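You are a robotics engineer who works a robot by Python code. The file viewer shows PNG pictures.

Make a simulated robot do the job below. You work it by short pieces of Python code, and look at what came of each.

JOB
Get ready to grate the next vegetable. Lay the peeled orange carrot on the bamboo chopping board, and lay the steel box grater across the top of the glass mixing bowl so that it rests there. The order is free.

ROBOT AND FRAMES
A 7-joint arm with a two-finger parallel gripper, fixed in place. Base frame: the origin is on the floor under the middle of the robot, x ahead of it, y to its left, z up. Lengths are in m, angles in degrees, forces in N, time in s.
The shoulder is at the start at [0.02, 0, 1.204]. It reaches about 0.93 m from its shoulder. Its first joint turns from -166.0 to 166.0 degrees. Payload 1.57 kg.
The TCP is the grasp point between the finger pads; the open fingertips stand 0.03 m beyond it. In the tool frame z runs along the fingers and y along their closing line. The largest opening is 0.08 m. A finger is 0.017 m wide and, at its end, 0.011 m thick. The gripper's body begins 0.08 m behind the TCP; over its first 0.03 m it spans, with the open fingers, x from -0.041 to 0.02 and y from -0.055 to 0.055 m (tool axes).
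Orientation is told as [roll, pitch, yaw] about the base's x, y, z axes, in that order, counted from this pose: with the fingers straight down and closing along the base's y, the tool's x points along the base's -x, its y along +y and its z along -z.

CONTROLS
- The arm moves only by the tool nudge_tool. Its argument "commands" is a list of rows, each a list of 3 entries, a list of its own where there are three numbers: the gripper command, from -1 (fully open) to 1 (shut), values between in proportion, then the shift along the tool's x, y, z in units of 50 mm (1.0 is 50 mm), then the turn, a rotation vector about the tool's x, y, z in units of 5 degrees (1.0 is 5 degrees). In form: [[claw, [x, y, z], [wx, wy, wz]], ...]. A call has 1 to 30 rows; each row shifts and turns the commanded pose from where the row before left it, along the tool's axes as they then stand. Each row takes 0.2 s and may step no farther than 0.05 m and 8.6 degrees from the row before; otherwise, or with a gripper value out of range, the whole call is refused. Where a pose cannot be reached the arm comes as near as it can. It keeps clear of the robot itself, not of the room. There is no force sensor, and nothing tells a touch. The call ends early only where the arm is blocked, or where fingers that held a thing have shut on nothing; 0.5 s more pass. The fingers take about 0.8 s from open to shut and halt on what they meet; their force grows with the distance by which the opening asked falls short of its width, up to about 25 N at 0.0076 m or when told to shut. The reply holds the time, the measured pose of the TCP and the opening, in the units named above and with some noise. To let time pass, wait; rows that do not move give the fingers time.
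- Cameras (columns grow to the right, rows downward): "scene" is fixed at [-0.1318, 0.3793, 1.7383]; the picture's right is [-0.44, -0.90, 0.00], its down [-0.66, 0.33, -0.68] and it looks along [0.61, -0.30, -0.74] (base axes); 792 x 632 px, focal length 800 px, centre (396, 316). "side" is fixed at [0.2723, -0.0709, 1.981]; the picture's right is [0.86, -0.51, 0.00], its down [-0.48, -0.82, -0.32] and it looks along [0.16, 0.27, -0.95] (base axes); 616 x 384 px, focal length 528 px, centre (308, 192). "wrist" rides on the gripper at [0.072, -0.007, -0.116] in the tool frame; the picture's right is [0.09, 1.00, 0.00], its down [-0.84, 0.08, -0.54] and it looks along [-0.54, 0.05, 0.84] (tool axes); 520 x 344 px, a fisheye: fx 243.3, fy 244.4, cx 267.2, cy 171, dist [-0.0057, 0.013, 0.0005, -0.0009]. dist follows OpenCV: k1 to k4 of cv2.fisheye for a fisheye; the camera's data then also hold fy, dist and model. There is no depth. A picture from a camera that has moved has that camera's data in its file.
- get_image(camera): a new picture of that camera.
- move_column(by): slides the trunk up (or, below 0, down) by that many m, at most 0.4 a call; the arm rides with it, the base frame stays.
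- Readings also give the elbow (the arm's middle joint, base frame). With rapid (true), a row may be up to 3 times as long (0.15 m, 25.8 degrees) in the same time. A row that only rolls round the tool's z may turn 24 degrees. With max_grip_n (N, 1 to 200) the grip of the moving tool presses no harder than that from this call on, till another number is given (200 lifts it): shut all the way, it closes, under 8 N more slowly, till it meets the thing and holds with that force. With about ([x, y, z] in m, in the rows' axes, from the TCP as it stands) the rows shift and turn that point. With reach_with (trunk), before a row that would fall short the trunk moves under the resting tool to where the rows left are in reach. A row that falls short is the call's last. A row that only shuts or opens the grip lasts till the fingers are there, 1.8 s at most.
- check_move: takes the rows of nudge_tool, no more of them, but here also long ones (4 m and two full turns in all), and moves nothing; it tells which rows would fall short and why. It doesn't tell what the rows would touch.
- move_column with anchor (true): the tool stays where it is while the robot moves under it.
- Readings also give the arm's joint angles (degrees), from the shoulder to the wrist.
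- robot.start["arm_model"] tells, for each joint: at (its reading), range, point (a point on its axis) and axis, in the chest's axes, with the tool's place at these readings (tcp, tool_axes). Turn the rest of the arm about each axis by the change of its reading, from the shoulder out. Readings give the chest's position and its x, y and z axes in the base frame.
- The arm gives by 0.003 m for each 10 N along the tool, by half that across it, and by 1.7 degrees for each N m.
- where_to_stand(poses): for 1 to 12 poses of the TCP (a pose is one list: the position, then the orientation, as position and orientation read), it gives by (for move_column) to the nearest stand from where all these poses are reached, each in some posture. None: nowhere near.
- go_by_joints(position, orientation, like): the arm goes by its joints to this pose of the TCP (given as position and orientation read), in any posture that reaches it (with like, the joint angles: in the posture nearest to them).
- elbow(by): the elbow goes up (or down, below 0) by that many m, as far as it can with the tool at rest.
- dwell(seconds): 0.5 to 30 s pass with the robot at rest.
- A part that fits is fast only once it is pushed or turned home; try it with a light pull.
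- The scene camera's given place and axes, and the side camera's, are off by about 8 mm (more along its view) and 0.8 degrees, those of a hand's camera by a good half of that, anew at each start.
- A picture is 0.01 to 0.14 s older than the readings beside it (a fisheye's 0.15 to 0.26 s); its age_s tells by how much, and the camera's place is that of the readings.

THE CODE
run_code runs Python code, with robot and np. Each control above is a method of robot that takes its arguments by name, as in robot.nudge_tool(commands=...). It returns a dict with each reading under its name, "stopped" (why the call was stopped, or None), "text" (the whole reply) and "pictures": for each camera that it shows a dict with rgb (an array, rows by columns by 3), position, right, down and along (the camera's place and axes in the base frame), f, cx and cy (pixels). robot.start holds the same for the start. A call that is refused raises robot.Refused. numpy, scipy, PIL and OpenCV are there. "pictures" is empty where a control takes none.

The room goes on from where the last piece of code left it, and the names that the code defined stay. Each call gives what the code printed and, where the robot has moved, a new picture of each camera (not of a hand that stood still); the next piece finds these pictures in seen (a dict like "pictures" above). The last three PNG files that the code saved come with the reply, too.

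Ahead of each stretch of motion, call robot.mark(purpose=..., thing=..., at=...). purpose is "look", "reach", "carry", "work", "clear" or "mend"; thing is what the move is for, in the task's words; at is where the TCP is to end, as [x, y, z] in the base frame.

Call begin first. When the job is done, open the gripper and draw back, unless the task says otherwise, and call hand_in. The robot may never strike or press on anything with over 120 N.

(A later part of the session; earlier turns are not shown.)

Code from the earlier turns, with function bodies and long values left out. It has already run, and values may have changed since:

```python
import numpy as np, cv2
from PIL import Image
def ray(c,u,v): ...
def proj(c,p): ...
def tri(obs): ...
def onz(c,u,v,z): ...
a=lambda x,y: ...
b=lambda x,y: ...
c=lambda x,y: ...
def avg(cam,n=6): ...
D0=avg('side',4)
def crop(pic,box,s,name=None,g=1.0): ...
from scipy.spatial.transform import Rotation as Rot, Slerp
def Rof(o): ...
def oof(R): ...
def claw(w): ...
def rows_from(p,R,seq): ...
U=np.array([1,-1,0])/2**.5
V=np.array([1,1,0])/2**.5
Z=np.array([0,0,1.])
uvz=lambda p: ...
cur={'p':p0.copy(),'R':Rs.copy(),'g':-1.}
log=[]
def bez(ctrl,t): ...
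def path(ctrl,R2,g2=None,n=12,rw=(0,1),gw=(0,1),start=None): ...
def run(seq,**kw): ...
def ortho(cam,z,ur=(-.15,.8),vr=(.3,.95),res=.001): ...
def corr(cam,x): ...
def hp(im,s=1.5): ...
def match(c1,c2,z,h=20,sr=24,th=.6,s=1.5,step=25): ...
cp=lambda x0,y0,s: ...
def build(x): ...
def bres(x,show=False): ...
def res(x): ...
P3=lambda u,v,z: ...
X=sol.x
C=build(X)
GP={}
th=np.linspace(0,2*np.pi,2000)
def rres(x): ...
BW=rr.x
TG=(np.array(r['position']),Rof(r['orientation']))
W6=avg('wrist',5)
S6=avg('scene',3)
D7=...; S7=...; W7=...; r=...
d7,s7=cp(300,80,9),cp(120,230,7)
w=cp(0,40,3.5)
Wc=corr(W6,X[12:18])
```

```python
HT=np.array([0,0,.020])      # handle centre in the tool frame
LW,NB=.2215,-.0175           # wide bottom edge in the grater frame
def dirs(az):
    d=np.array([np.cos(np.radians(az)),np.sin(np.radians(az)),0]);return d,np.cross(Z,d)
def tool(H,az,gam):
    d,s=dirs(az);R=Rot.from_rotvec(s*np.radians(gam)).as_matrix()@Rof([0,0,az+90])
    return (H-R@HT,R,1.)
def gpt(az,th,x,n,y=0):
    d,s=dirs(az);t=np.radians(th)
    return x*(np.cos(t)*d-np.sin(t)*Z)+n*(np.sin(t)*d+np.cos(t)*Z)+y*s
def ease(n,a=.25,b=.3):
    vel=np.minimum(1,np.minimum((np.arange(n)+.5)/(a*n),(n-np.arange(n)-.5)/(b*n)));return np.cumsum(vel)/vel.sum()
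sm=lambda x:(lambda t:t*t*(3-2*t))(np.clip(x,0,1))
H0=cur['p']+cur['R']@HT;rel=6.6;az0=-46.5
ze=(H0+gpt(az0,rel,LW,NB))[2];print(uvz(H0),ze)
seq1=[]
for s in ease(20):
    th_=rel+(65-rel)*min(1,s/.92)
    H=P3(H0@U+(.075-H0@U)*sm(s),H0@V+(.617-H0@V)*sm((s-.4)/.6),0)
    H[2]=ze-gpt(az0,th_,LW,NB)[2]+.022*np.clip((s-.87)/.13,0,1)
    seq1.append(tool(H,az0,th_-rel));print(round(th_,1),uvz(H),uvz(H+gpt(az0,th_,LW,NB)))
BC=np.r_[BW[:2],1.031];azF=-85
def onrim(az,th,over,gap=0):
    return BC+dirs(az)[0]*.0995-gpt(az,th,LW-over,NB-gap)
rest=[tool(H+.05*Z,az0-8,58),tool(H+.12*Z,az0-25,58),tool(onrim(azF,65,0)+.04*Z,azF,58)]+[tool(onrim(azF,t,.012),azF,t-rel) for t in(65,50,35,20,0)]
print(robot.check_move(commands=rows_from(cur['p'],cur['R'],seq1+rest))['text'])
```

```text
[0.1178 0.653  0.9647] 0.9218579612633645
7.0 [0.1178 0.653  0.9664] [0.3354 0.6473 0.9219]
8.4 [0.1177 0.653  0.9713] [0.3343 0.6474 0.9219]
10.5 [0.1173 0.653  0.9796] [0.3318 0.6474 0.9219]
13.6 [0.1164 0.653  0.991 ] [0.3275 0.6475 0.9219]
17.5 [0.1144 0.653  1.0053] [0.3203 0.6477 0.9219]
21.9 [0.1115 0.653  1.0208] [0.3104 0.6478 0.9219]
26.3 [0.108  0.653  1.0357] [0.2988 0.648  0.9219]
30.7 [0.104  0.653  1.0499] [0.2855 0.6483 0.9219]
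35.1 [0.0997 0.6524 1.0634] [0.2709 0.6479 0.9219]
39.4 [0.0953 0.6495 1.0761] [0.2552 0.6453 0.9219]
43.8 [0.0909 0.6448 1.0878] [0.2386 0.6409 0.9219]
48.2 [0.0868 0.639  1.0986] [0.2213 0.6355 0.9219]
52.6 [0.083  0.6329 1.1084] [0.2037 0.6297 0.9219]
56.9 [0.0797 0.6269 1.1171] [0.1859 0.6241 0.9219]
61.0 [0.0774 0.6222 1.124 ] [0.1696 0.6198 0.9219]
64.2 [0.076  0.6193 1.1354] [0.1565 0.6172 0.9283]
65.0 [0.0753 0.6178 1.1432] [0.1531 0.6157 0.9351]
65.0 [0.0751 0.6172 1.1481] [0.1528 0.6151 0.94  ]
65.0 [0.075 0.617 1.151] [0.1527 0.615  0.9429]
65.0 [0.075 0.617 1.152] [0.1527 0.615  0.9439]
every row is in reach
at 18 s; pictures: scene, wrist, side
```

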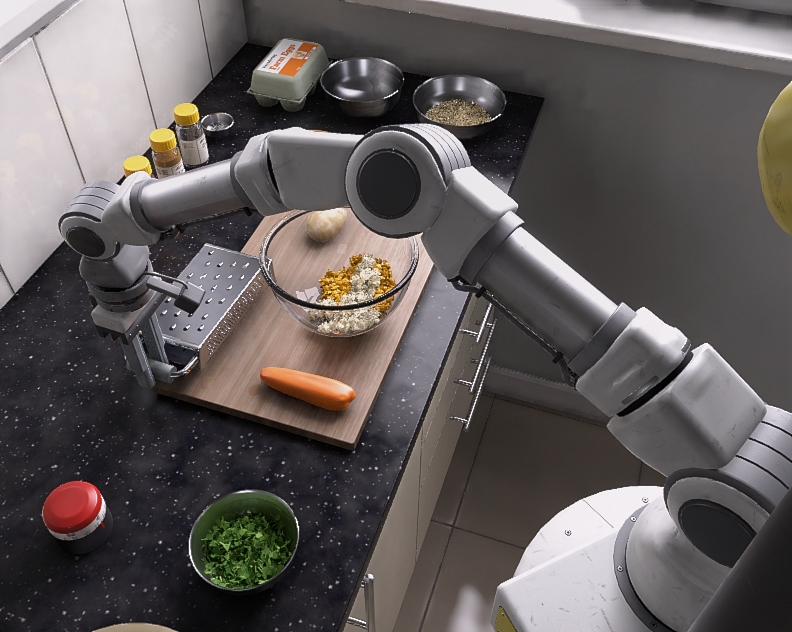

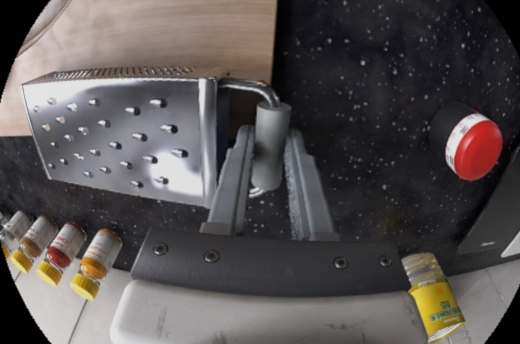

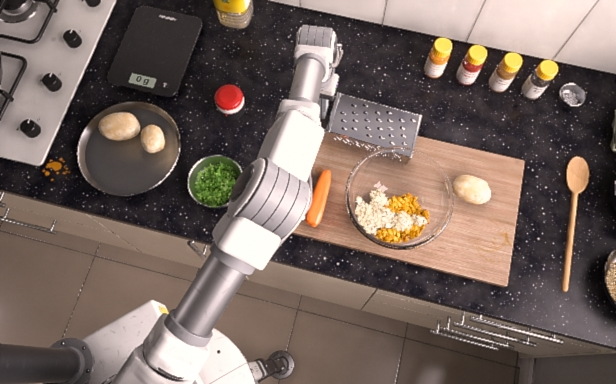

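```python
robot.mark(purpose='carry',thing='steel box grater',at=seq1[-1][0].tolist())
r=run(seq1)
W8=avg('wrist',4);S8=avg('scene',3);D8=avg('side',3)
Image.fromarray(np.vstack([np.array(crop(w,(0,40,380,240),3.5,g=.7)) for w in(W7,W8)])).save('a.png')
crop(S8,(30,180,330,450),4,'b.png',.7)
```

```text
t: 22.7
position: [0.5018, 0.3708, 1.1626]
orientation: [58.6, 0.1, 43.4]
width: 0.0203
joint angles: [1.4, 70.6, 62.1, 51.6, 1.4, 86.3, -7.1]
elbow: [0.3672, 0.0226, 1.3075]
joints allow a turn about the tool's z of: [200.0, -180.0]
trunk travel left (down, up): [-0.384, 0.096]
chest position: [0.0001, -0.0022, 1.2047]
chest axes: [[1.0, 0.0, -0.0002], [0.0, 1.0, -0.0001], [0.0002, 0.0001, 1.0]]
aim [0.501  0.3709 1.1625] [58.4 -0.  43.5] uvz [0.0926 0.617  1.1626]
at 23 s; pictures: scene, wrist, side, a.png, b.png
```

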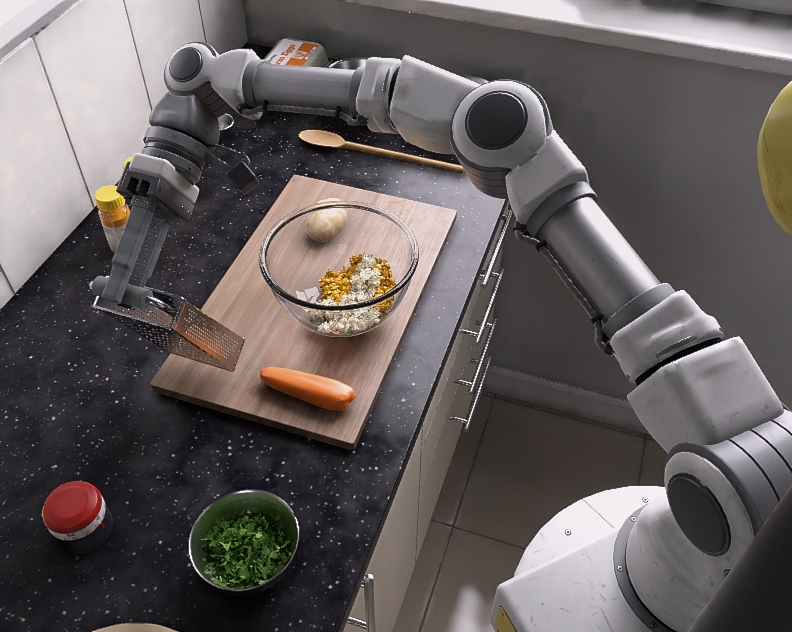

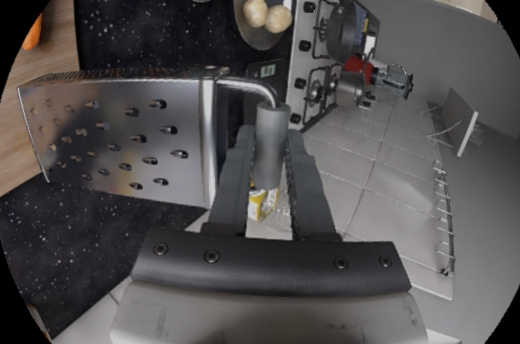

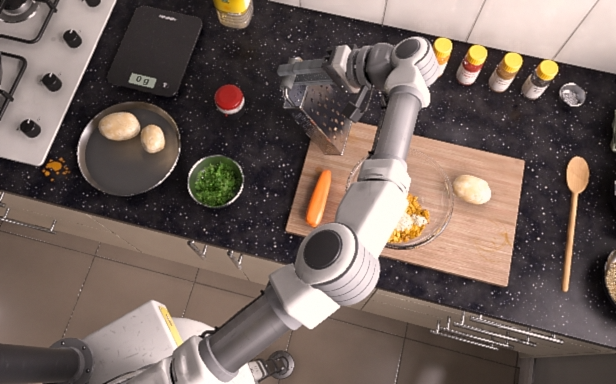

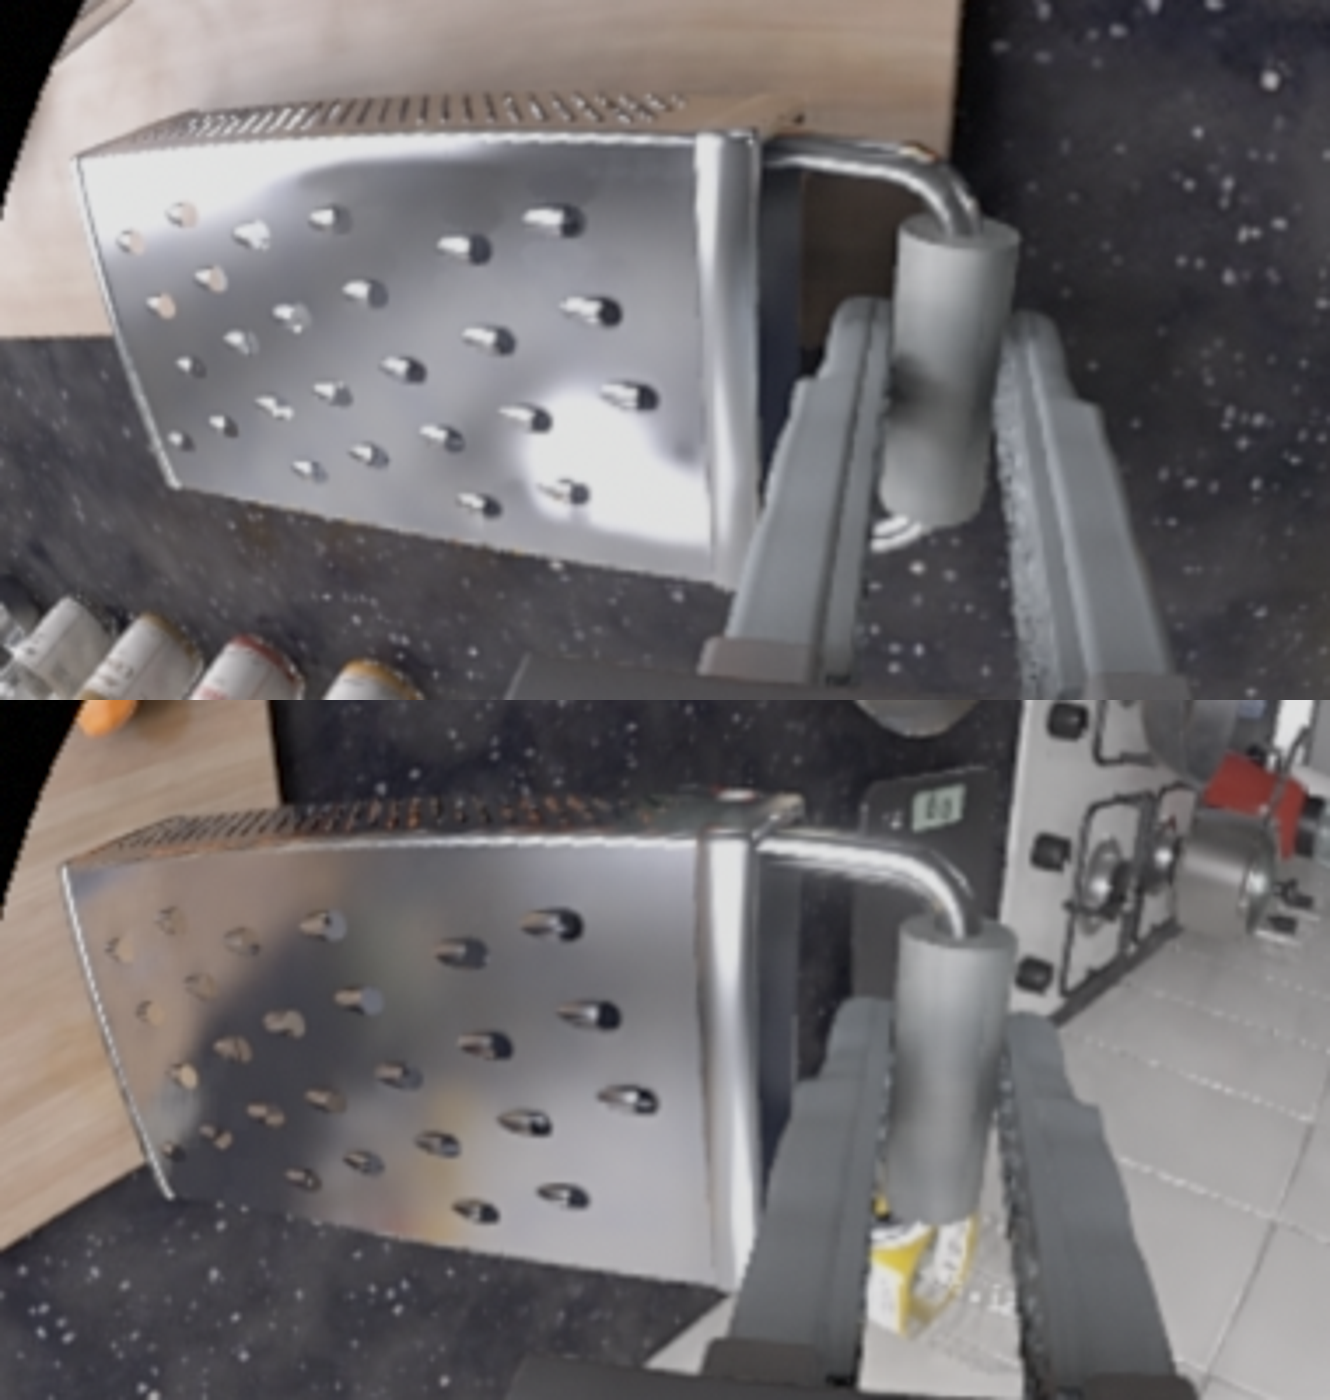

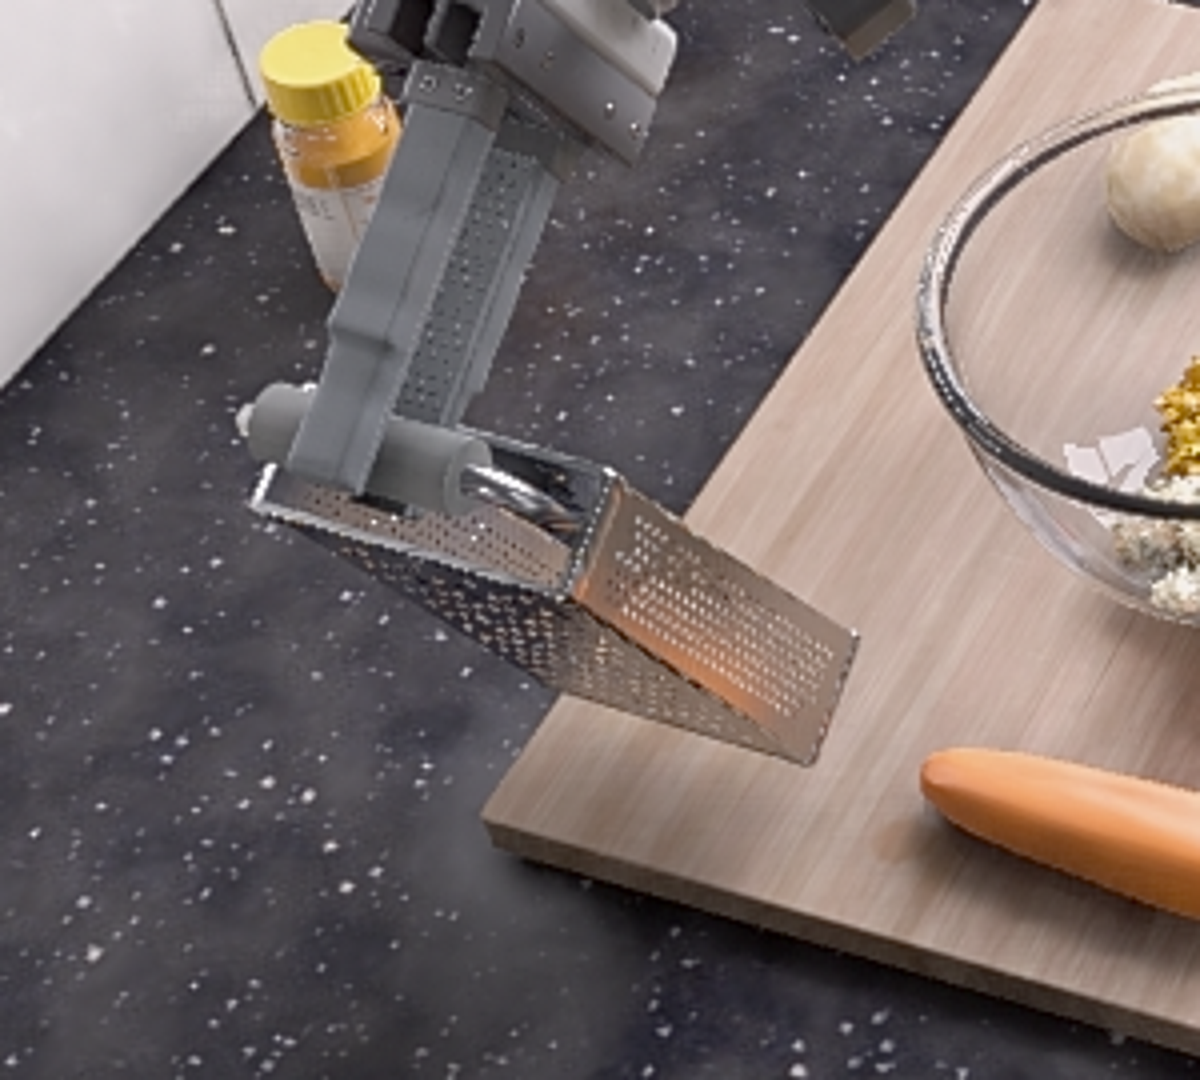

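```python
from PIL import ImageDraw
T8=(np.array(log[-1]['position']),Rof(log[-1]['orientation']))
# grater corners in its own frame (x along, n up, y sideways)
MOD={'wtn':(.2215,.0263,-.0505),'wtf':(.2215,.0263,.0505),'wbn':(.222,-.0165,-.0505),'wbf':(.222,-.0165,.0505),'htn':(.0325,.019,-.0465),'htf':(.0325,.019,.0465),'hbn':(.033,-.017,-.0465),'hbf':(.033,-.017,.0465)}
def corners(T,rel,ht=None):
    ht=HT if ht is None else ht;t=np.radians(rel)
    dx=np.array([0,-np.cos(t),np.sin(t)]);dn=np.array([0,-np.sin(t),-np.cos(t)]);dy=np.array([-1.,0,0])
    return {k:T[0]+T[1]@(ht+x*dx+n*dn+y*dy) for k,(x,n,y) in MOD.items()}
def over(pic,cam,box,s,ptsl,name=None,g=.75):
    im=crop(pic,box,s,g=g);dr=ImageDraw.Draw(im)
    for p in ptsl:
        q=proj(cam,p);x=(q[0]+.5-box[0])*s;y=(q[1]+.5-box[1])*s;dr.ellipse([x-2,y-2,x+2,y+2],fill=(0,255,0))
    if name: im.save(name)
    return im
ring=[BW[:3]+BW[3]*np.array([np.cos(t),np.sin(t),0]) for t in np.radians(np.arange(0,360,10))]
cs=list(corners(T8,5.5).values())
over(S8,C['S'],(80,190,430,390),5,cs+ring,'a.png')
over(D8,C['D'],(265,45,385,165),8,cs,'b.png')
over(D0,C['D'],(335,135,465,260),9,ring,'c.png',1.2)
```

```text
at 23 s; pictures: a.png, b.png, c.png
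```

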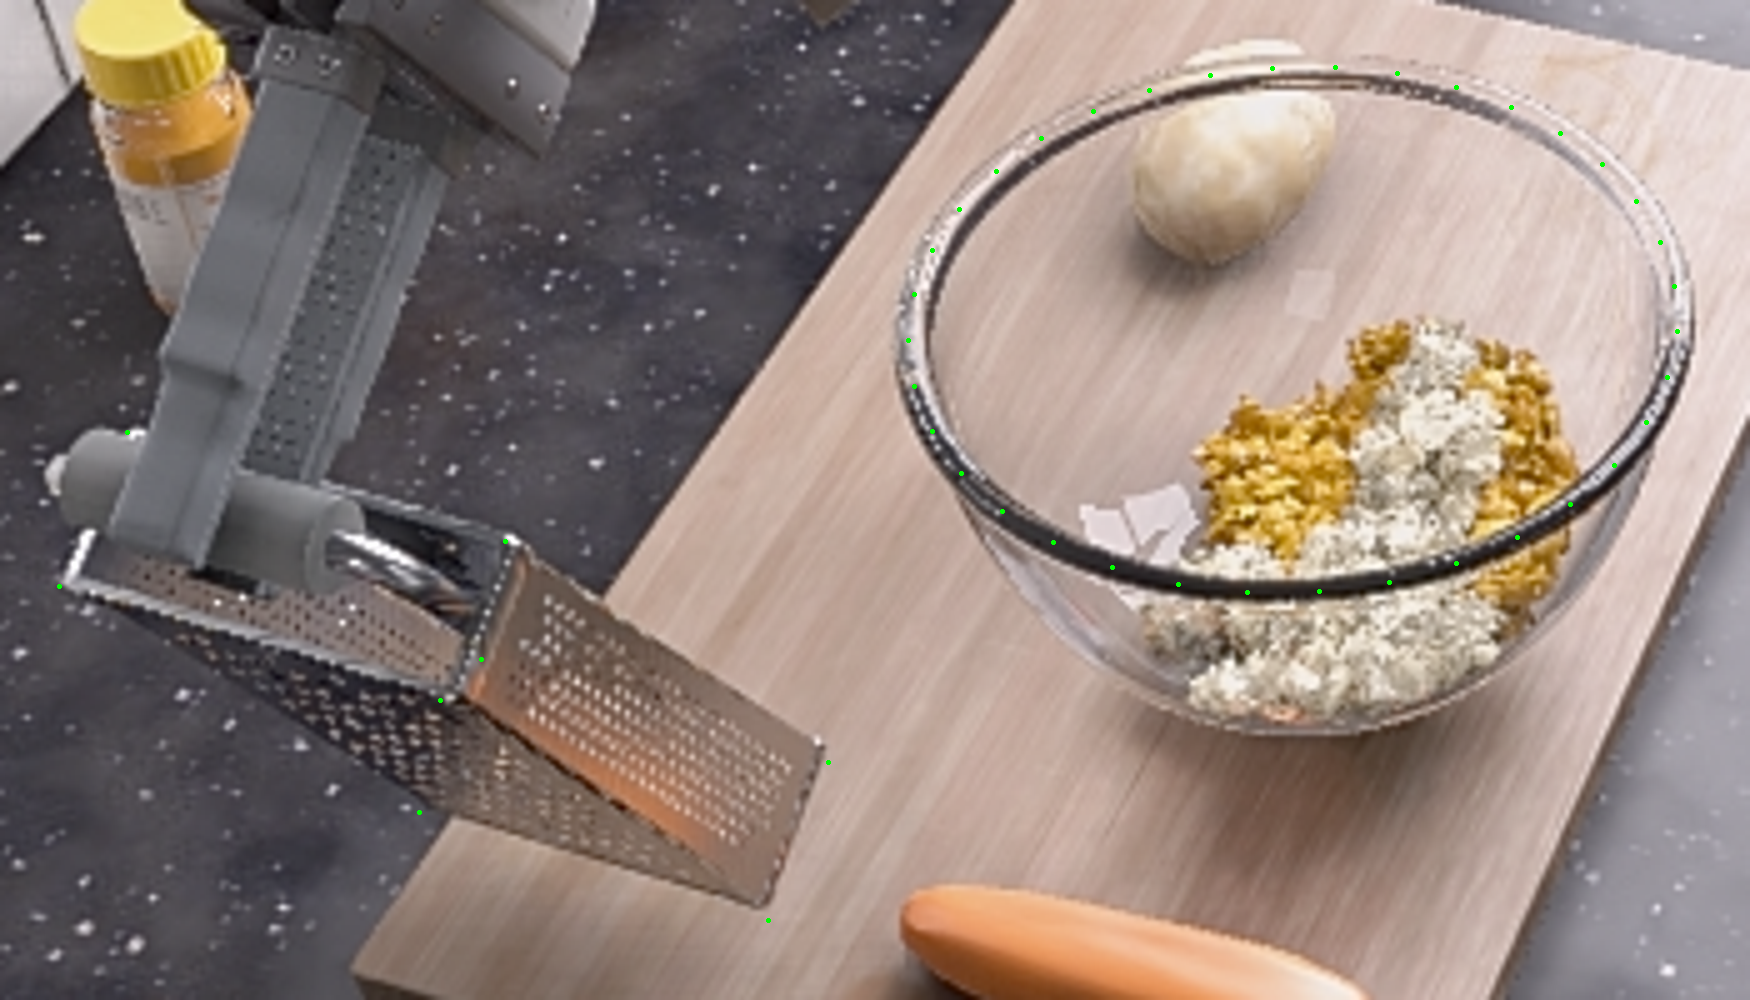

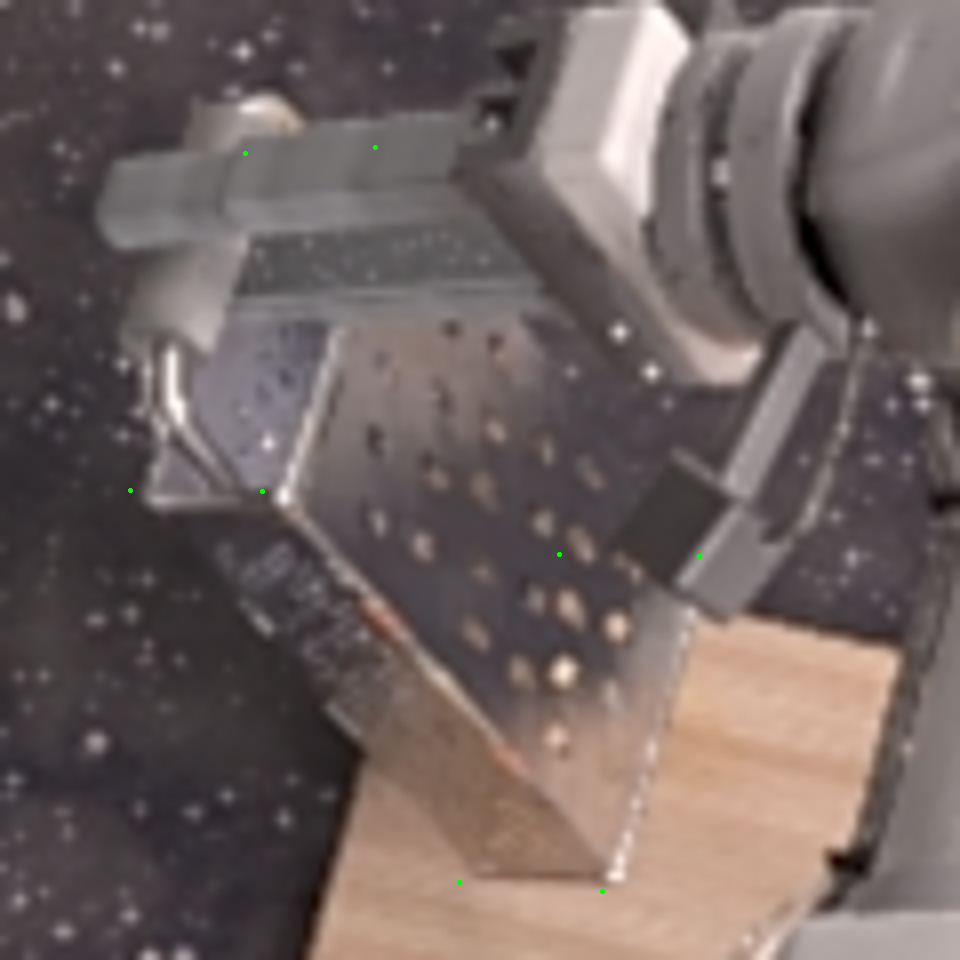

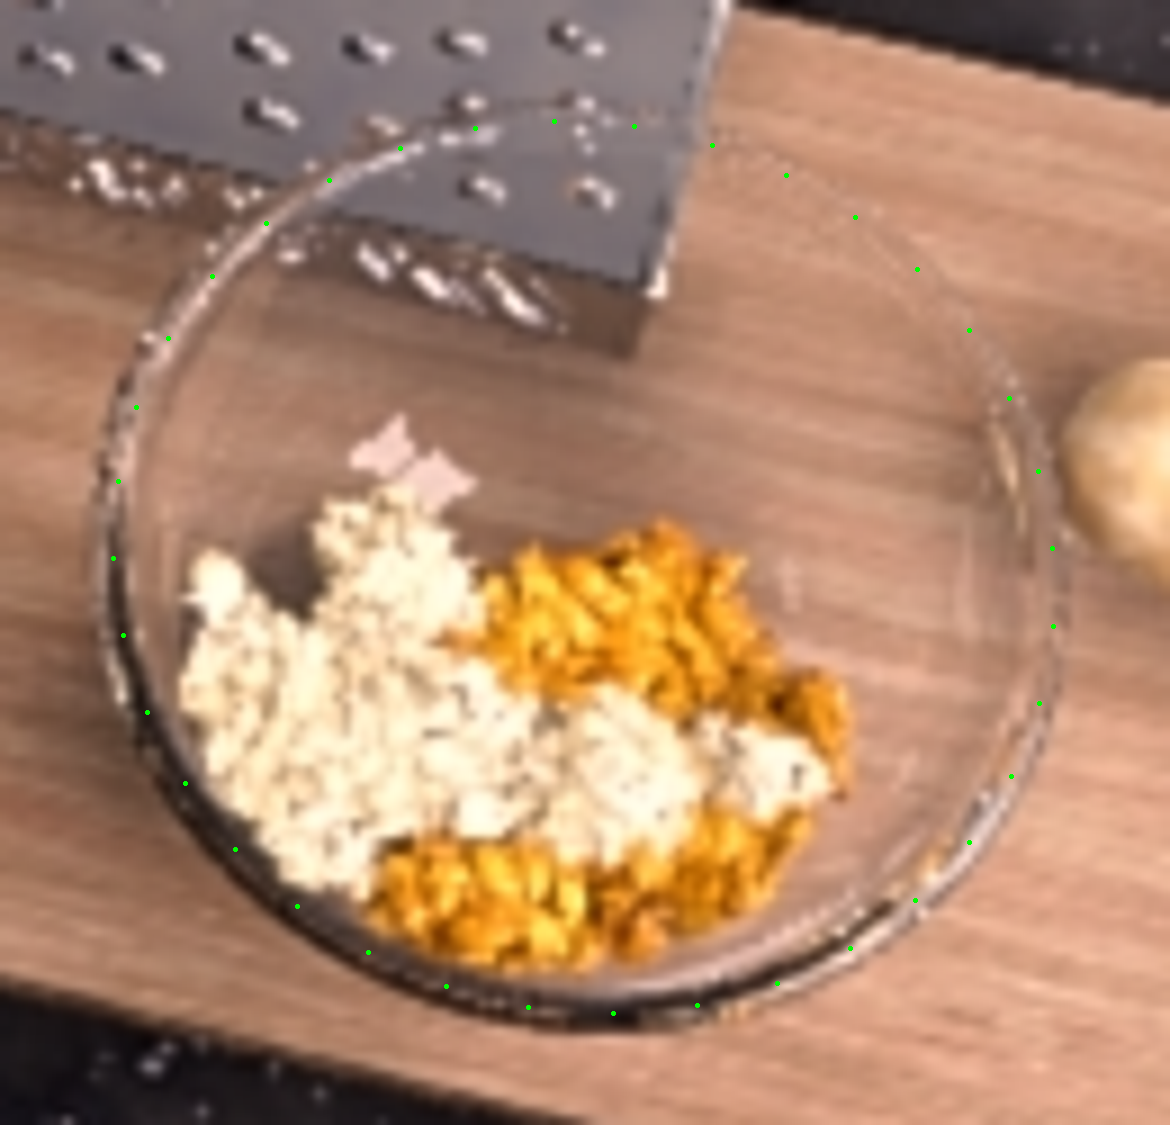

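```python
azF=-82;rel=5.5;thc=64.
def onrim(az,th,over,gap=0):
    return BW[:3]+dirs(az)[0]*.0995-gpt(az,th,LW-over,NB-.004-gap)
H0=cur['p']+cur['R']@HT;E0=H0+gpt(az0,thc,LW,NB)
H1=onrim(azF,thc,.013,.012);E1=H1+gpt(azF,thc,LW,NB)
B=bez([E0,E0+.21*Z,E1+.12*Z+dirs(azF)[0]*.005,E1],np.linspace(0,1,400));Ls=np.r_[0,np.cumsum(np.linalg.norm(np.diff(B,axis=0),axis=1))]
ringd=BW[:3]+BW[3]*np.c_[np.cos(th),np.sin(th),0*th]
def clear(H,az,t):
    q=ringd-H;x=q@gpt(az,t,1,0);n=q@gpt(az,t,0,1);y=q@gpt(az,t,0,0,1)
    return np.sqrt(np.maximum(0,np.maximum(.0325-x,x-LW))**2+np.maximum(0,np.maximum(NB-n,n-.027))**2+np.maximum(0,abs(y)-.051)**2).min()-.004
seq2=[]
for s in ease(24,.25,.35):
    E=np.array([np.interp(s*Ls[-1],Ls,B[:,k]) for k in range(3)]);az=az0+(azF-az0)*sm((s-.03)/.8)
    H=E-gpt(az,thc,LW,NB);seq2.append(tool(H,az,thc-rel))
    wr=seq2[-1][0]-seq2[-1][1][:,2]*.225
    print(uvz(E),round(az,1),round(clear(H,az,thc),3),round(np.linalg.norm(wr-[.02,0,1.2045]),3))
print(robot.check_move(commands=rows_from(cur['p'],cur['R'],seq2+[tool(onrim(azF,t,.012),azF,t-rel) for t in(50,35,20,0)]))['text'])
```

```text
[0.1566 0.6151 0.9477] -46.5 0.069 0.66
[0.1568 0.615  0.9546] -46.5 0.066 0.661
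[0.1576 0.6144 0.9661] -46.5 0.061 0.662
[0.1597 0.6128 0.9821] -46.9 0.052 0.664
[0.1643 0.6093 1.0021] -47.9 0.041 0.664
[0.1729 0.6027 1.0251] -49.7 0.035 0.663
[0.186  0.5928 1.0474] -52.4 0.04 0.661
[0.2022 0.5805 1.0664] -55.8 0.05 0.657
[0.2206 0.5665 1.0816] -59.4 0.055 0.652
[0.2407 0.5512 1.0932] -63.3 0.062 0.646
[0.2618 0.5352 1.1015] -67.3 0.07 0.641
[0.2835 0.5187 1.1067] -71.1 0.077 0.636
[0.3055 0.502  1.1089] -74.6 0.086 0.632
[0.3276 0.4852 1.1081] -77.6 0.09 0.629
[0.3495 0.4685 1.1042] -80.0 0.083 0.628
[0.3708 0.4524 1.0968] -81.5 0.07 0.628
[0.3888 0.4387 1.0867] -82.0 0.056 0.629
[0.4029 0.428  1.0745] -82.0 0.043 0.629
[0.4128 0.4205 1.0613] -82.0 0.031 0.629
[0.4187 0.416  1.0485] -82.0 0.022 0.628
[0.4215 0.4139 1.0374] -82.0 0.017 0.626
[0.4224 0.4132 1.0293] -82.0 0.015 0.624
[0.4225 0.4131 1.0243] -82.0 0.013 0.623
[0.4224 0.4131 1.0226] -82.0 0.012 0.622
every row is in reach
at 23 s; pictures: scene, wrist, side
```

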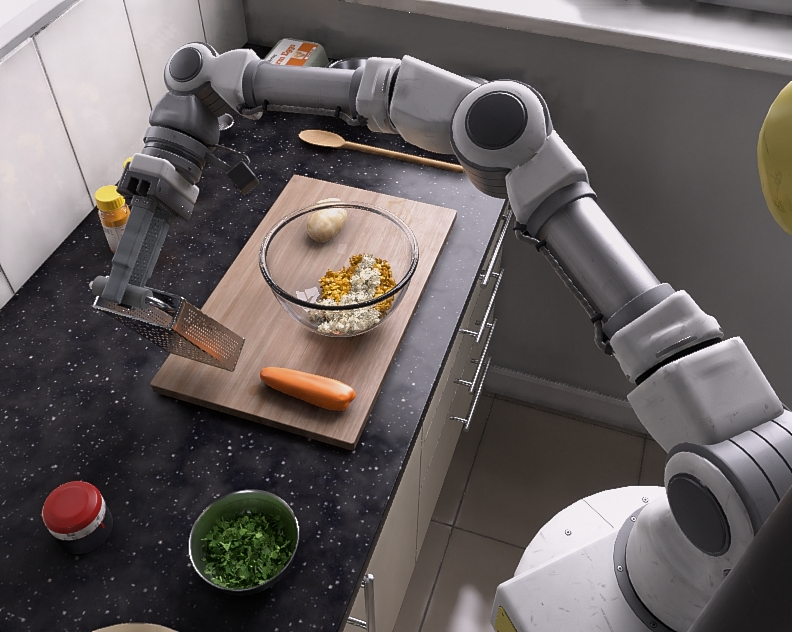

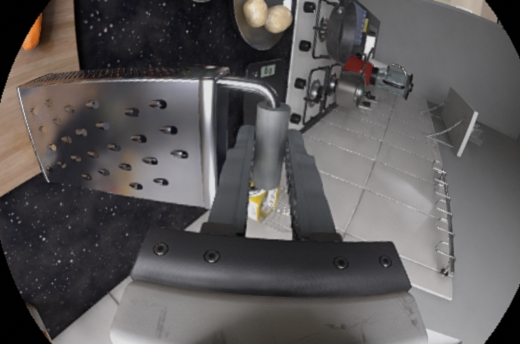

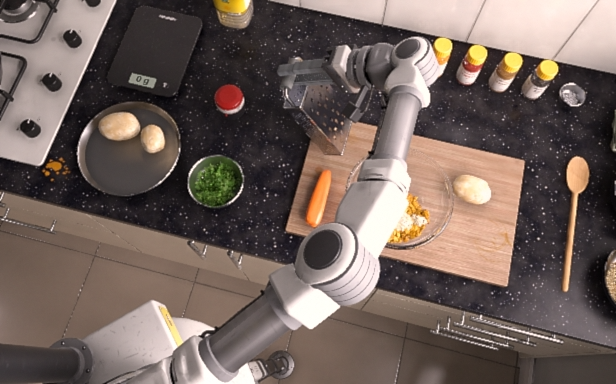

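```python
iend=np.where(B[:,2]>1.052)[0][-1]
seq2=[]
for s in ease(21,.25,.35):
    E=np.array([np.interp(s*Ls[iend],Ls,B[:,k]) for k in range(3)]);az=az0+(azF-az0)*sm((s-.03)/.87)
    H=E-gpt(az,thc,LW,NB);seq2.append(tool(H,az,thc-rel))
robot.mark(purpose='carry',thing='steel box grater',at=seq2[-1][0].tolist())
r=run(seq2)
W9=avg('wrist',4);S9=avg('scene',3);D9=avg('side',3)
T9=(np.array(r['position']),Rof(r['orientation']));cs=list(corners(T9,5.5).values())
over(S9,C['S'],(220,60,470,340),4.5,cs+ring,'a.png')
over(D9,C['D'],(320,120,480,270),7,cs+ring,'b.png')
over(W9,corr(W9,X[12:18]),(0,20,330,260),4,cs+ring,'c.png')
```

```text
t: 27.4
position: [0.5828, 0.0629, 1.2698]
orientation: [58.3, 0.0, 8.2]
width: 0.0203
joint angles: [41.3, 56.3, 64.7, 64.2, 9.7, 83.1, -1.2]
elbow: [0.2706, -0.181, 1.3922]
joints allow a turn about the tool's z of: [190.0, -200.0]
trunk travel left (down, up): [-0.384, 0.096]
chest position: [0.0, -0.0023, 1.2051]
chest axes: [[1.0, 0.0, -0.0001], [0.0, 1.0, 0.0], [0.0001, 0.0, 1.0]]
aim [0.581  0.0636 1.2696] [58.5  0.   8. ] uvz [0.3676 0.4566 1.2698]
at 27 s; pictures: scene, wrist, side, a.png, b.png, c.png
```

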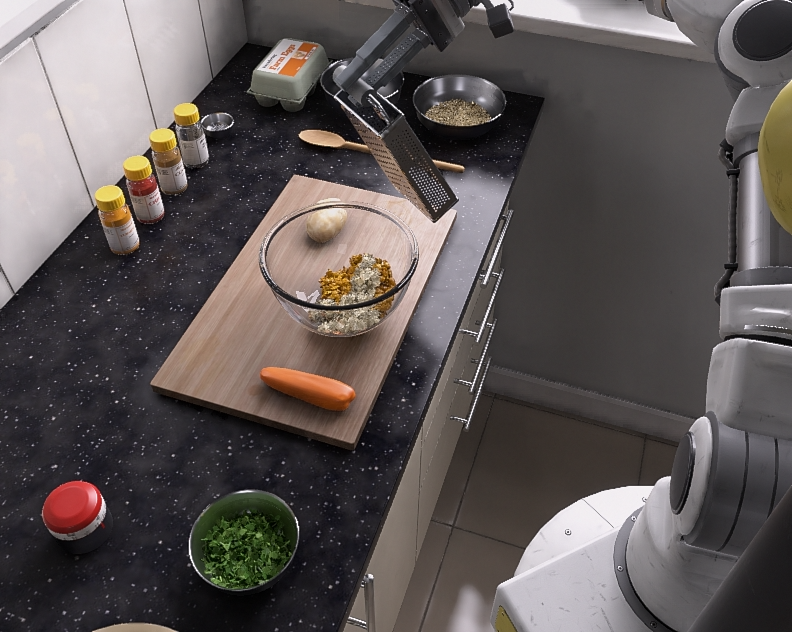

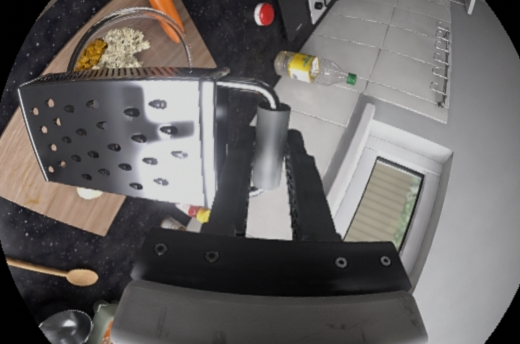

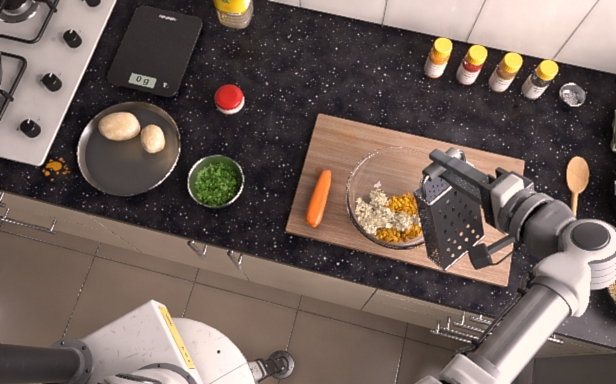

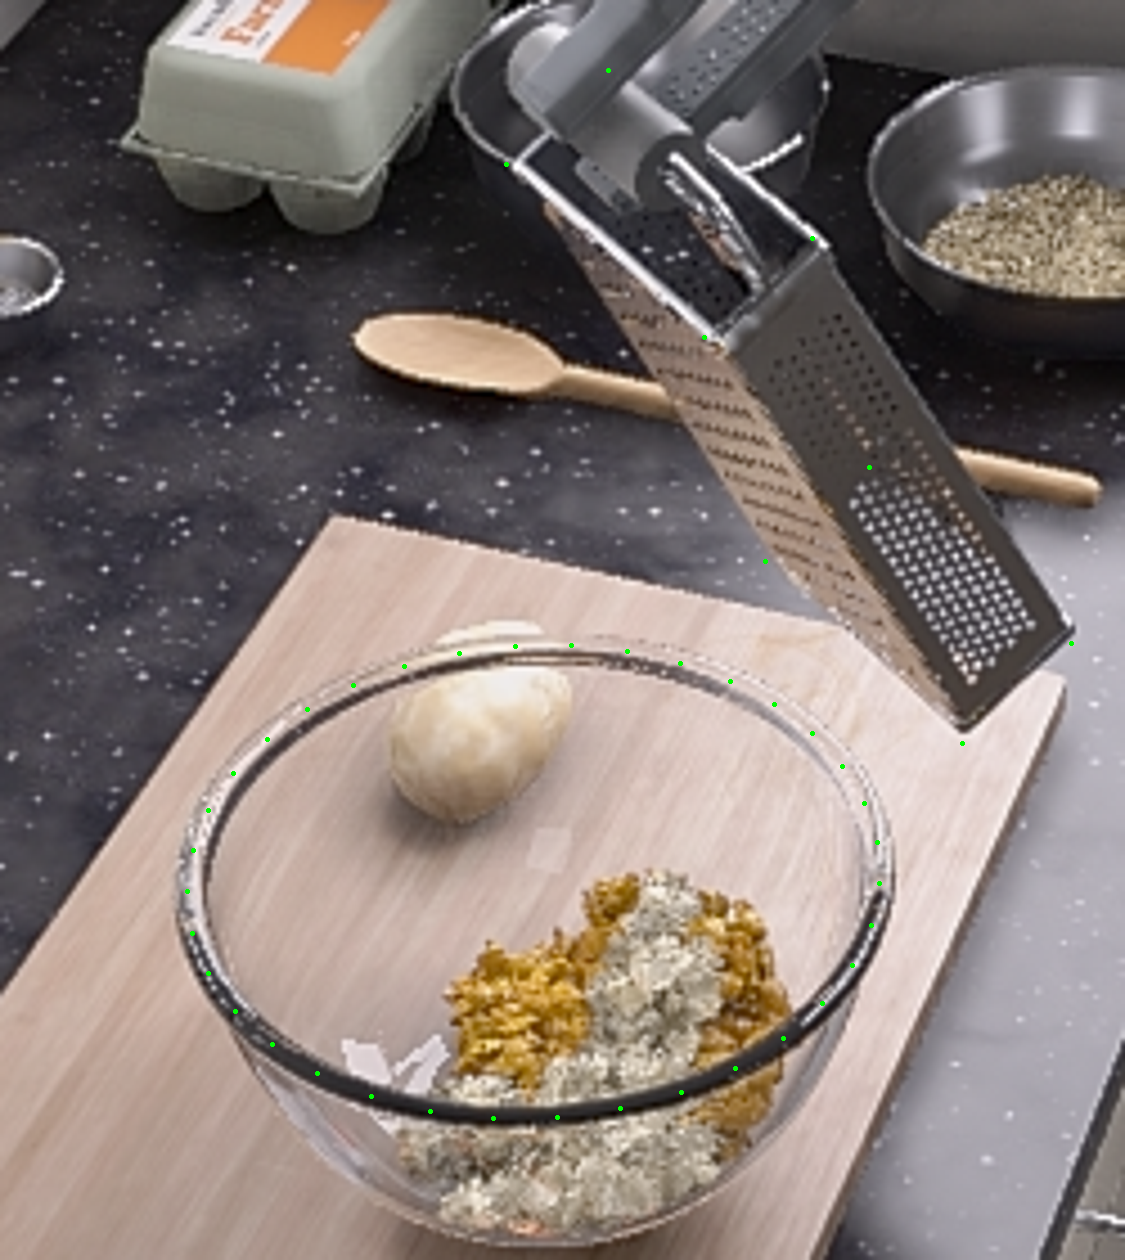

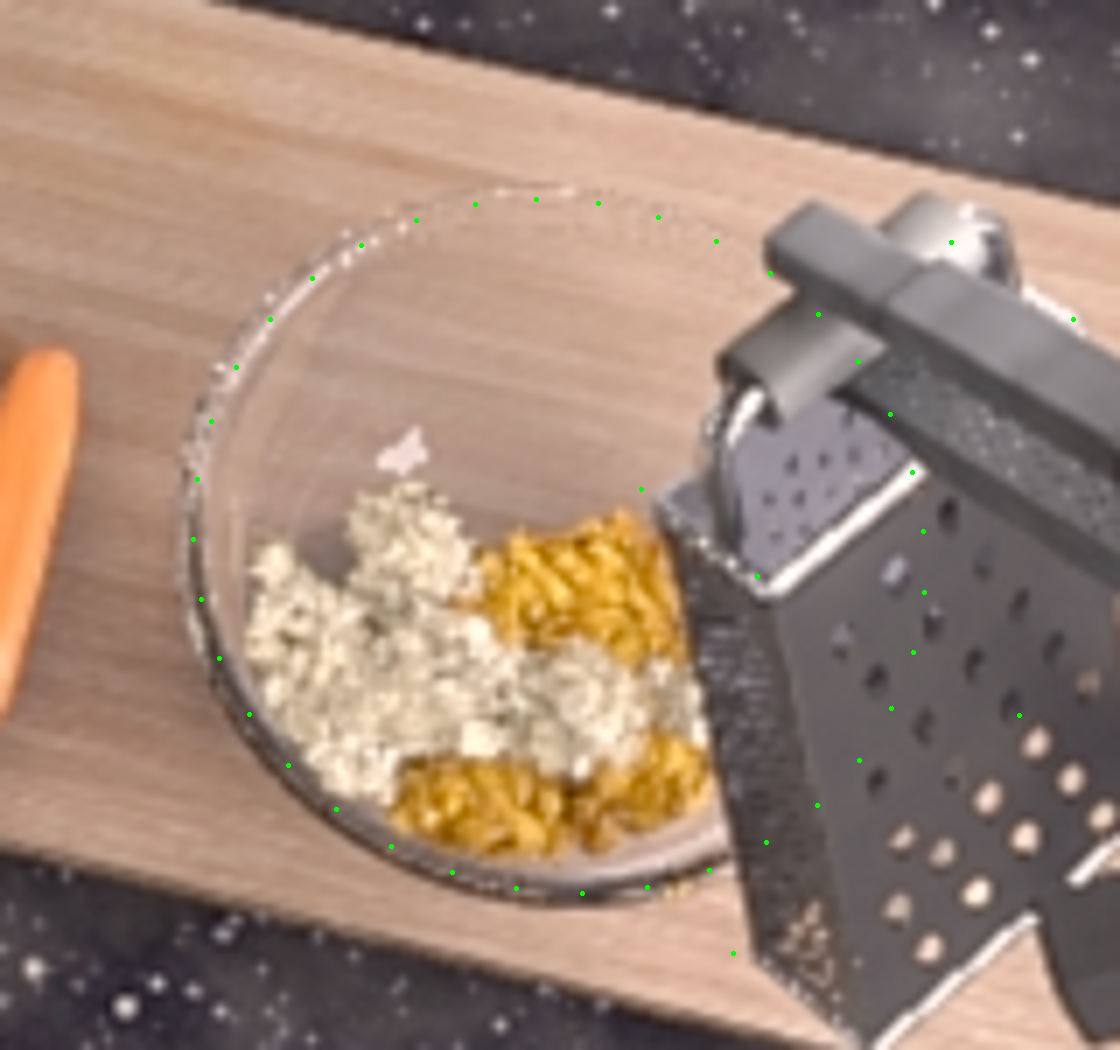

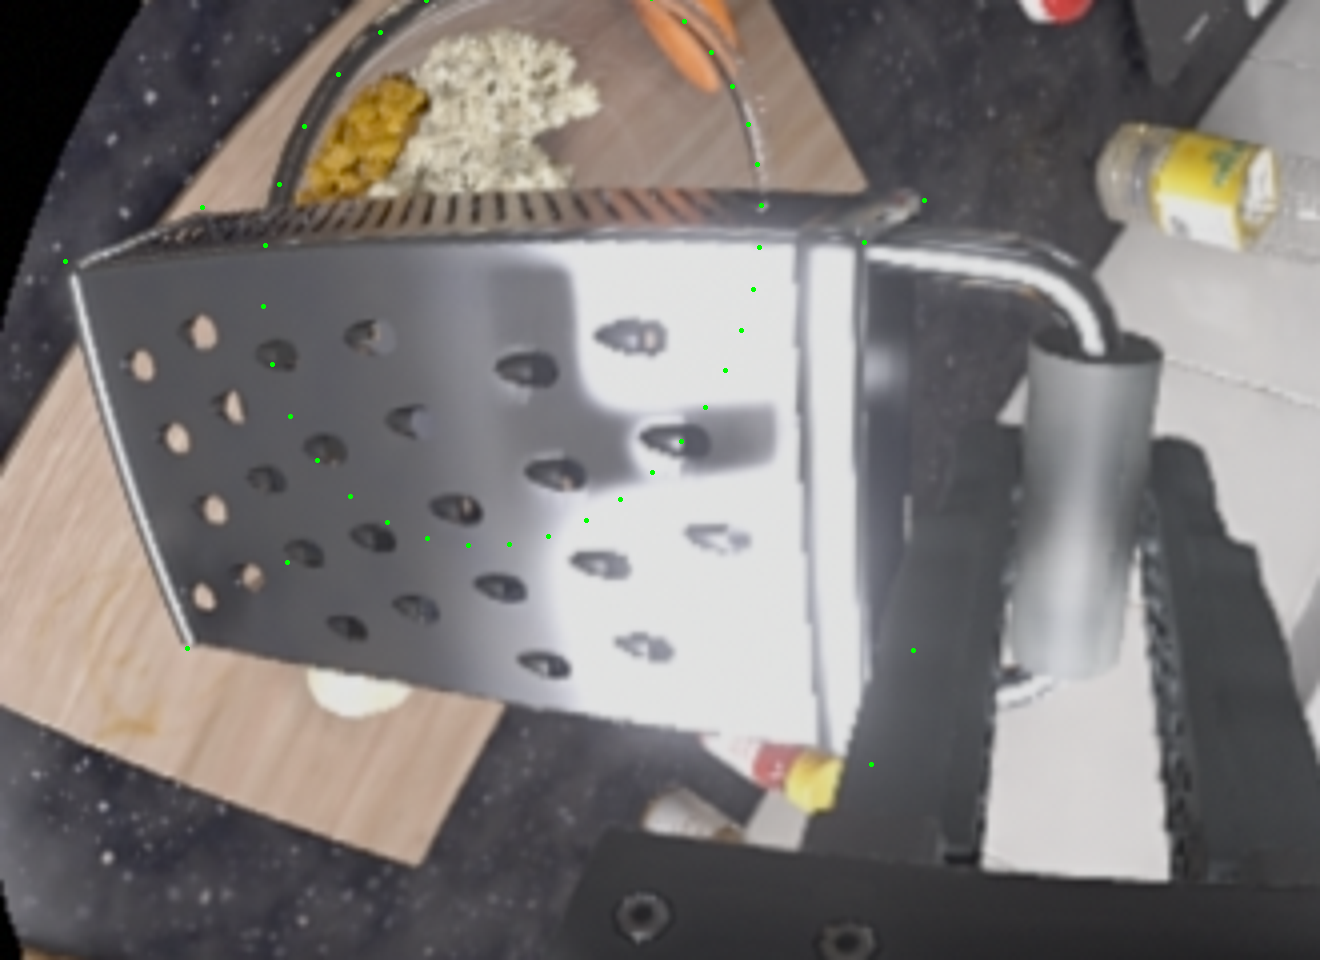

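```python
s9,d9=cp(220,60,4.5),cp(320,120,7);s8,d8=cp(80,190,5),cp(265,45,8)
dF,sF=dirs(azF)
bf=lambda p:np.round([(p-BW[:3])@dF,(p-BW[:3])@sF,p[2]-BW[2]],4)
O9={'hbn':(s9(718,350),d9(655,503)),'htn':(s9(828,243),d9(768,598)),'wbn':(s9(962,734),d9(752,958)),'wtn':(s9(1077,631),d9(872,1054))}
O8={'hbn':(s8(455,702),d8(143,500)),'htn':(s8(518,538),d8(285,499)),'wbn':(s8(765,909),d8(474,878)),'wtn':(s8(826,742),d8(620,884))}
for O,T in((O9,T9),(O8,T8)):
    Q={};cm=corners(T,5.5)
    for k,(q1,q2) in O.items():
        Q[k],e=tri([(C['S'],q1),(C['D'],q2)]);print(k,bf(Q[k]),bf(cm[k]),e,(T[1].T@(Q[k]-cm[k])).round(4))
    print([np.linalg.norm(Q[i]-Q[j]).round(4) for i,j in(('hbn','wbn'),('htn','wtn'),('hbn','htn'),('wbn','wtn'))])
```

```text
hbn [ 0.0361 -0.0434  0.1894] [ 0.0321 -0.0449  0.1949] [array([-0.7, -0.3]), array([-0.1,  0.6])] [-0.0014 -0.0068 -0.0005]
htn [ 0.0688 -0.0451  0.2085] [ 0.0642 -0.0447  0.2112] [array([0.1, 0.1]), array([ 0. , -0.1])] [ 0.0004 -0.0047 -0.0025]
wbn [ 0.1193 -0.0448  0.0246] [ 0.116  -0.0486  0.0255] [array([0.4, 0.2]), array([ 0.1, -0.3])] [-0.0037 -0.0025 -0.0024]
wtn [ 0.157  -0.0457  0.0468] [ 0.1542 -0.0484  0.0448] [array([-0.6, -0.2]), array([-0.1,  0.5])] [-0.0027  0.0002 -0.0034]
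[np.float64(0.1846), np.float64(0.1842), np.float64(0.0379), np.float64(0.0437)]
hbn [-0.2515 -0.0827  0.0848] [-0.2542 -0.084   0.0878] [array([-0.4, -0.2]), array([-0. ,  0.3])] [ 0.0005 -0.0042 -0.0009]
htn [-0.2246 -0.0617  0.1003] [-0.228  -0.0654  0.104 ] [array([-0.3, -0.2]), array([-0. ,  0.2])] [-0.0011 -0.0057 -0.0022]
wbn [-0.1829 -0.0354 -0.0826] [-0.184  -0.0394 -0.082 ] [array([0.1, 0. ]), array([ 0. , -0.1])] [-0.0026 -0.0022 -0.0025]
wtn [-0.1509 -0.0129 -0.0604] [-0.1528 -0.0172 -0.0628] [array([0.1, 0. ]), array([ 0. , -0.1])] [-0.0024 -0.0001 -0.0048]
[np.float64(0.1869), np.float64(0.1833), np.float64(0.0375), np.float64(0.045)]
at 27 s; pictures: none, as the robot has not moved
```

```python
cur['p'],cur['R']=T9
Hs=cur['p']+cur['R']@HT
q=BW[:3]+dF*.0995-Hs;ov0=LW-q@gpt(azF,thc,1,0);gap0=NB-.004-q@gpt(azF,thc,0,1);lat0=-q@sF;print(ov0,gap0,lat0)
seq3=[]
for s in ease(28,.12,.25):
    t=np.interp(s,[0,.1,.2,1],[thc,63,58,4.5])
    ov=np.interp(s,[0,.15,.55,1],[ov0,.011,.010,.001]);gp=np.interp(s,[0,.15,.36,1],[gap0,.009,-.001,-.001])
    H=onrim(azF,t,ov,gp)+sF*np.interp(s,[0,.2],[lat0,-.0015])
    seq3.append(tool(H,azF,t-rel));print(round(t,1),bf(H),bf(H+gpt(azF,t,LW,NB)),round(clear(H,azF,t),4))
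print(robot.check_move(commands=rows_from(cur['p'],cur['R'],seq3))['text'])
robot.mark(purpose='carry',thing='steel box grater',at=seq3[-1][0].tolist())
r=run(seq3)
WA=avg('wrist',4);SA=avg('scene',3);DA=avg('side',3)
TA=(np.array(r['position']),Rof(r['orientation']));cs=list(corners(TA,5.5).values())
over(SA,C['S'],(200,150,460,350),5,cs+ring,'a.png')
over(DA,C['D'],(320,120,480,270),7,cs+ring,'b.png')
over(WA,corr(WA,X[12:18]),(0,0,330,260),4,cs+ring,'c.png')
```

```text
-0.0163095521130025 0.020097379122406545 0.001649229019517246
63.9 [0.0325 0.0015 0.2306] [0.1141 0.0015 0.024 ] 0.024
63.7 [0.032  0.0012 0.2266] [0.1143 0.0012 0.0202] 0.021
63.4 [0.0312 0.0007 0.2198] [0.1146 0.0007 0.0139] 0.0165
62.9 [0.0299 0.     0.2106] [0.1153 0.     0.0054] 0.0125
60.7 [ 0.023  -0.0007  0.1992] [ 0.1161 -0.0007 -0.0025] 0.0092
58.5 [ 0.0138 -0.0013  0.1945] [ 0.1147 -0.0013 -0.0035] 0.007
55.7 [ 0.0028 -0.0015  0.1891] [ 0.113  -0.0015 -0.0038] 0.005
52.8 [-0.0085 -0.0015  0.1827] [ 0.1115 -0.0015 -0.0043] 0.0029
49.9 [-0.0193 -0.0015  0.1757] [ 0.11   -0.0015 -0.005 ] 0.0008
47.0 [-0.0296 -0.0015  0.1682] [ 0.1088 -0.0015 -0.0056] -0.001
44.0 [-0.0381 -0.0015  0.1615] [ 0.109  -0.0015 -0.005 ] -0.001
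41.1 [-0.0462 -0.0015  0.1543] [ 0.1092 -0.0015 -0.0045] -0.001
38.2 [-0.054  -0.0015  0.1467] [ 0.1093 -0.0015 -0.0039] -0.001
35.2 [-0.0614 -0.0015  0.1388] [ 0.1094 -0.0015 -0.0033] -0.001
32.3 [-0.0689 -0.0015  0.1308] [ 0.109  -0.0015 -0.0024] -0.001
29.4 [-0.0761 -0.0015  0.1224] [ 0.1083 -0.0015 -0.0015] -0.001
26.5 [-0.0829 -0.0015  0.1137] [ 0.1076 -0.0015 -0.0007] -0.001
23.5 [-0.0893 -0.0015  0.1046] [ 1.068e-01 -1.500e-03  1.000e-04] -0.001
20.6 [-0.0952 -0.0015  0.0951] [ 0.106  -0.0015  0.0008] -0.001
17.7 [-0.1006 -0.0015  0.0853] [ 0.1051 -0.0015  0.0014] -0.001
14.7 [-0.1056 -0.0015  0.0752] [ 0.1042 -0.0015  0.0019] -0.001
12.0 [-0.1097 -0.0015  0.0655] [ 0.1033 -0.0015  0.0023] -0.001
9.7 [-0.1128 -0.0015  0.0572] [ 0.1025 -0.0015  0.0025] -0.001
7.8 [-0.1151 -0.0015  0.0503] [ 0.1019 -0.0015  0.0027] -0.001
6.4 [-0.1168 -0.0015  0.0448] [ 0.1014 -0.0015  0.0028] -0.001
5.3 [-0.1179 -0.0015  0.0409] [ 0.101  -0.0015  0.0029] -0.001
4.7 [-0.1185 -0.0015  0.0385] [ 0.1008 -0.0015  0.0029] -0.001
4.5 [-0.1187 -0.0015  0.0377] [ 0.1007 -0.0015  0.0029] -0.001
every row is in reach
t: 33.4
position: [0.5566, 0.2299, 1.085]
orientation: [-0.9, -0.1, 7.9]
width: 0.0203
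joint angles: [-2.9, 47.7, 35.5, 76.1, -29.2, 65.4, 33.8]
elbow: [0.3028, 0.0321, 1.4269]
joints allow a turn about the tool's z of: [190.0, -220.0]
trunk travel left (down, up): [-0.384, 0.096]
chest position: [-0.0001, -0.0023, 1.2047]
chest axes: [[1.0, 0.0, 0.0], [0.0, 1.0, 0.0], [0.0, 0.0, 1.0]]
aim [0.5561 0.2295 1.085 ] [-1.  0.  8.] uvz [0.231  0.5561 1.085 ]
at 33 s; pictures: scene, wrist, side, a.png, b.png, c.png
```

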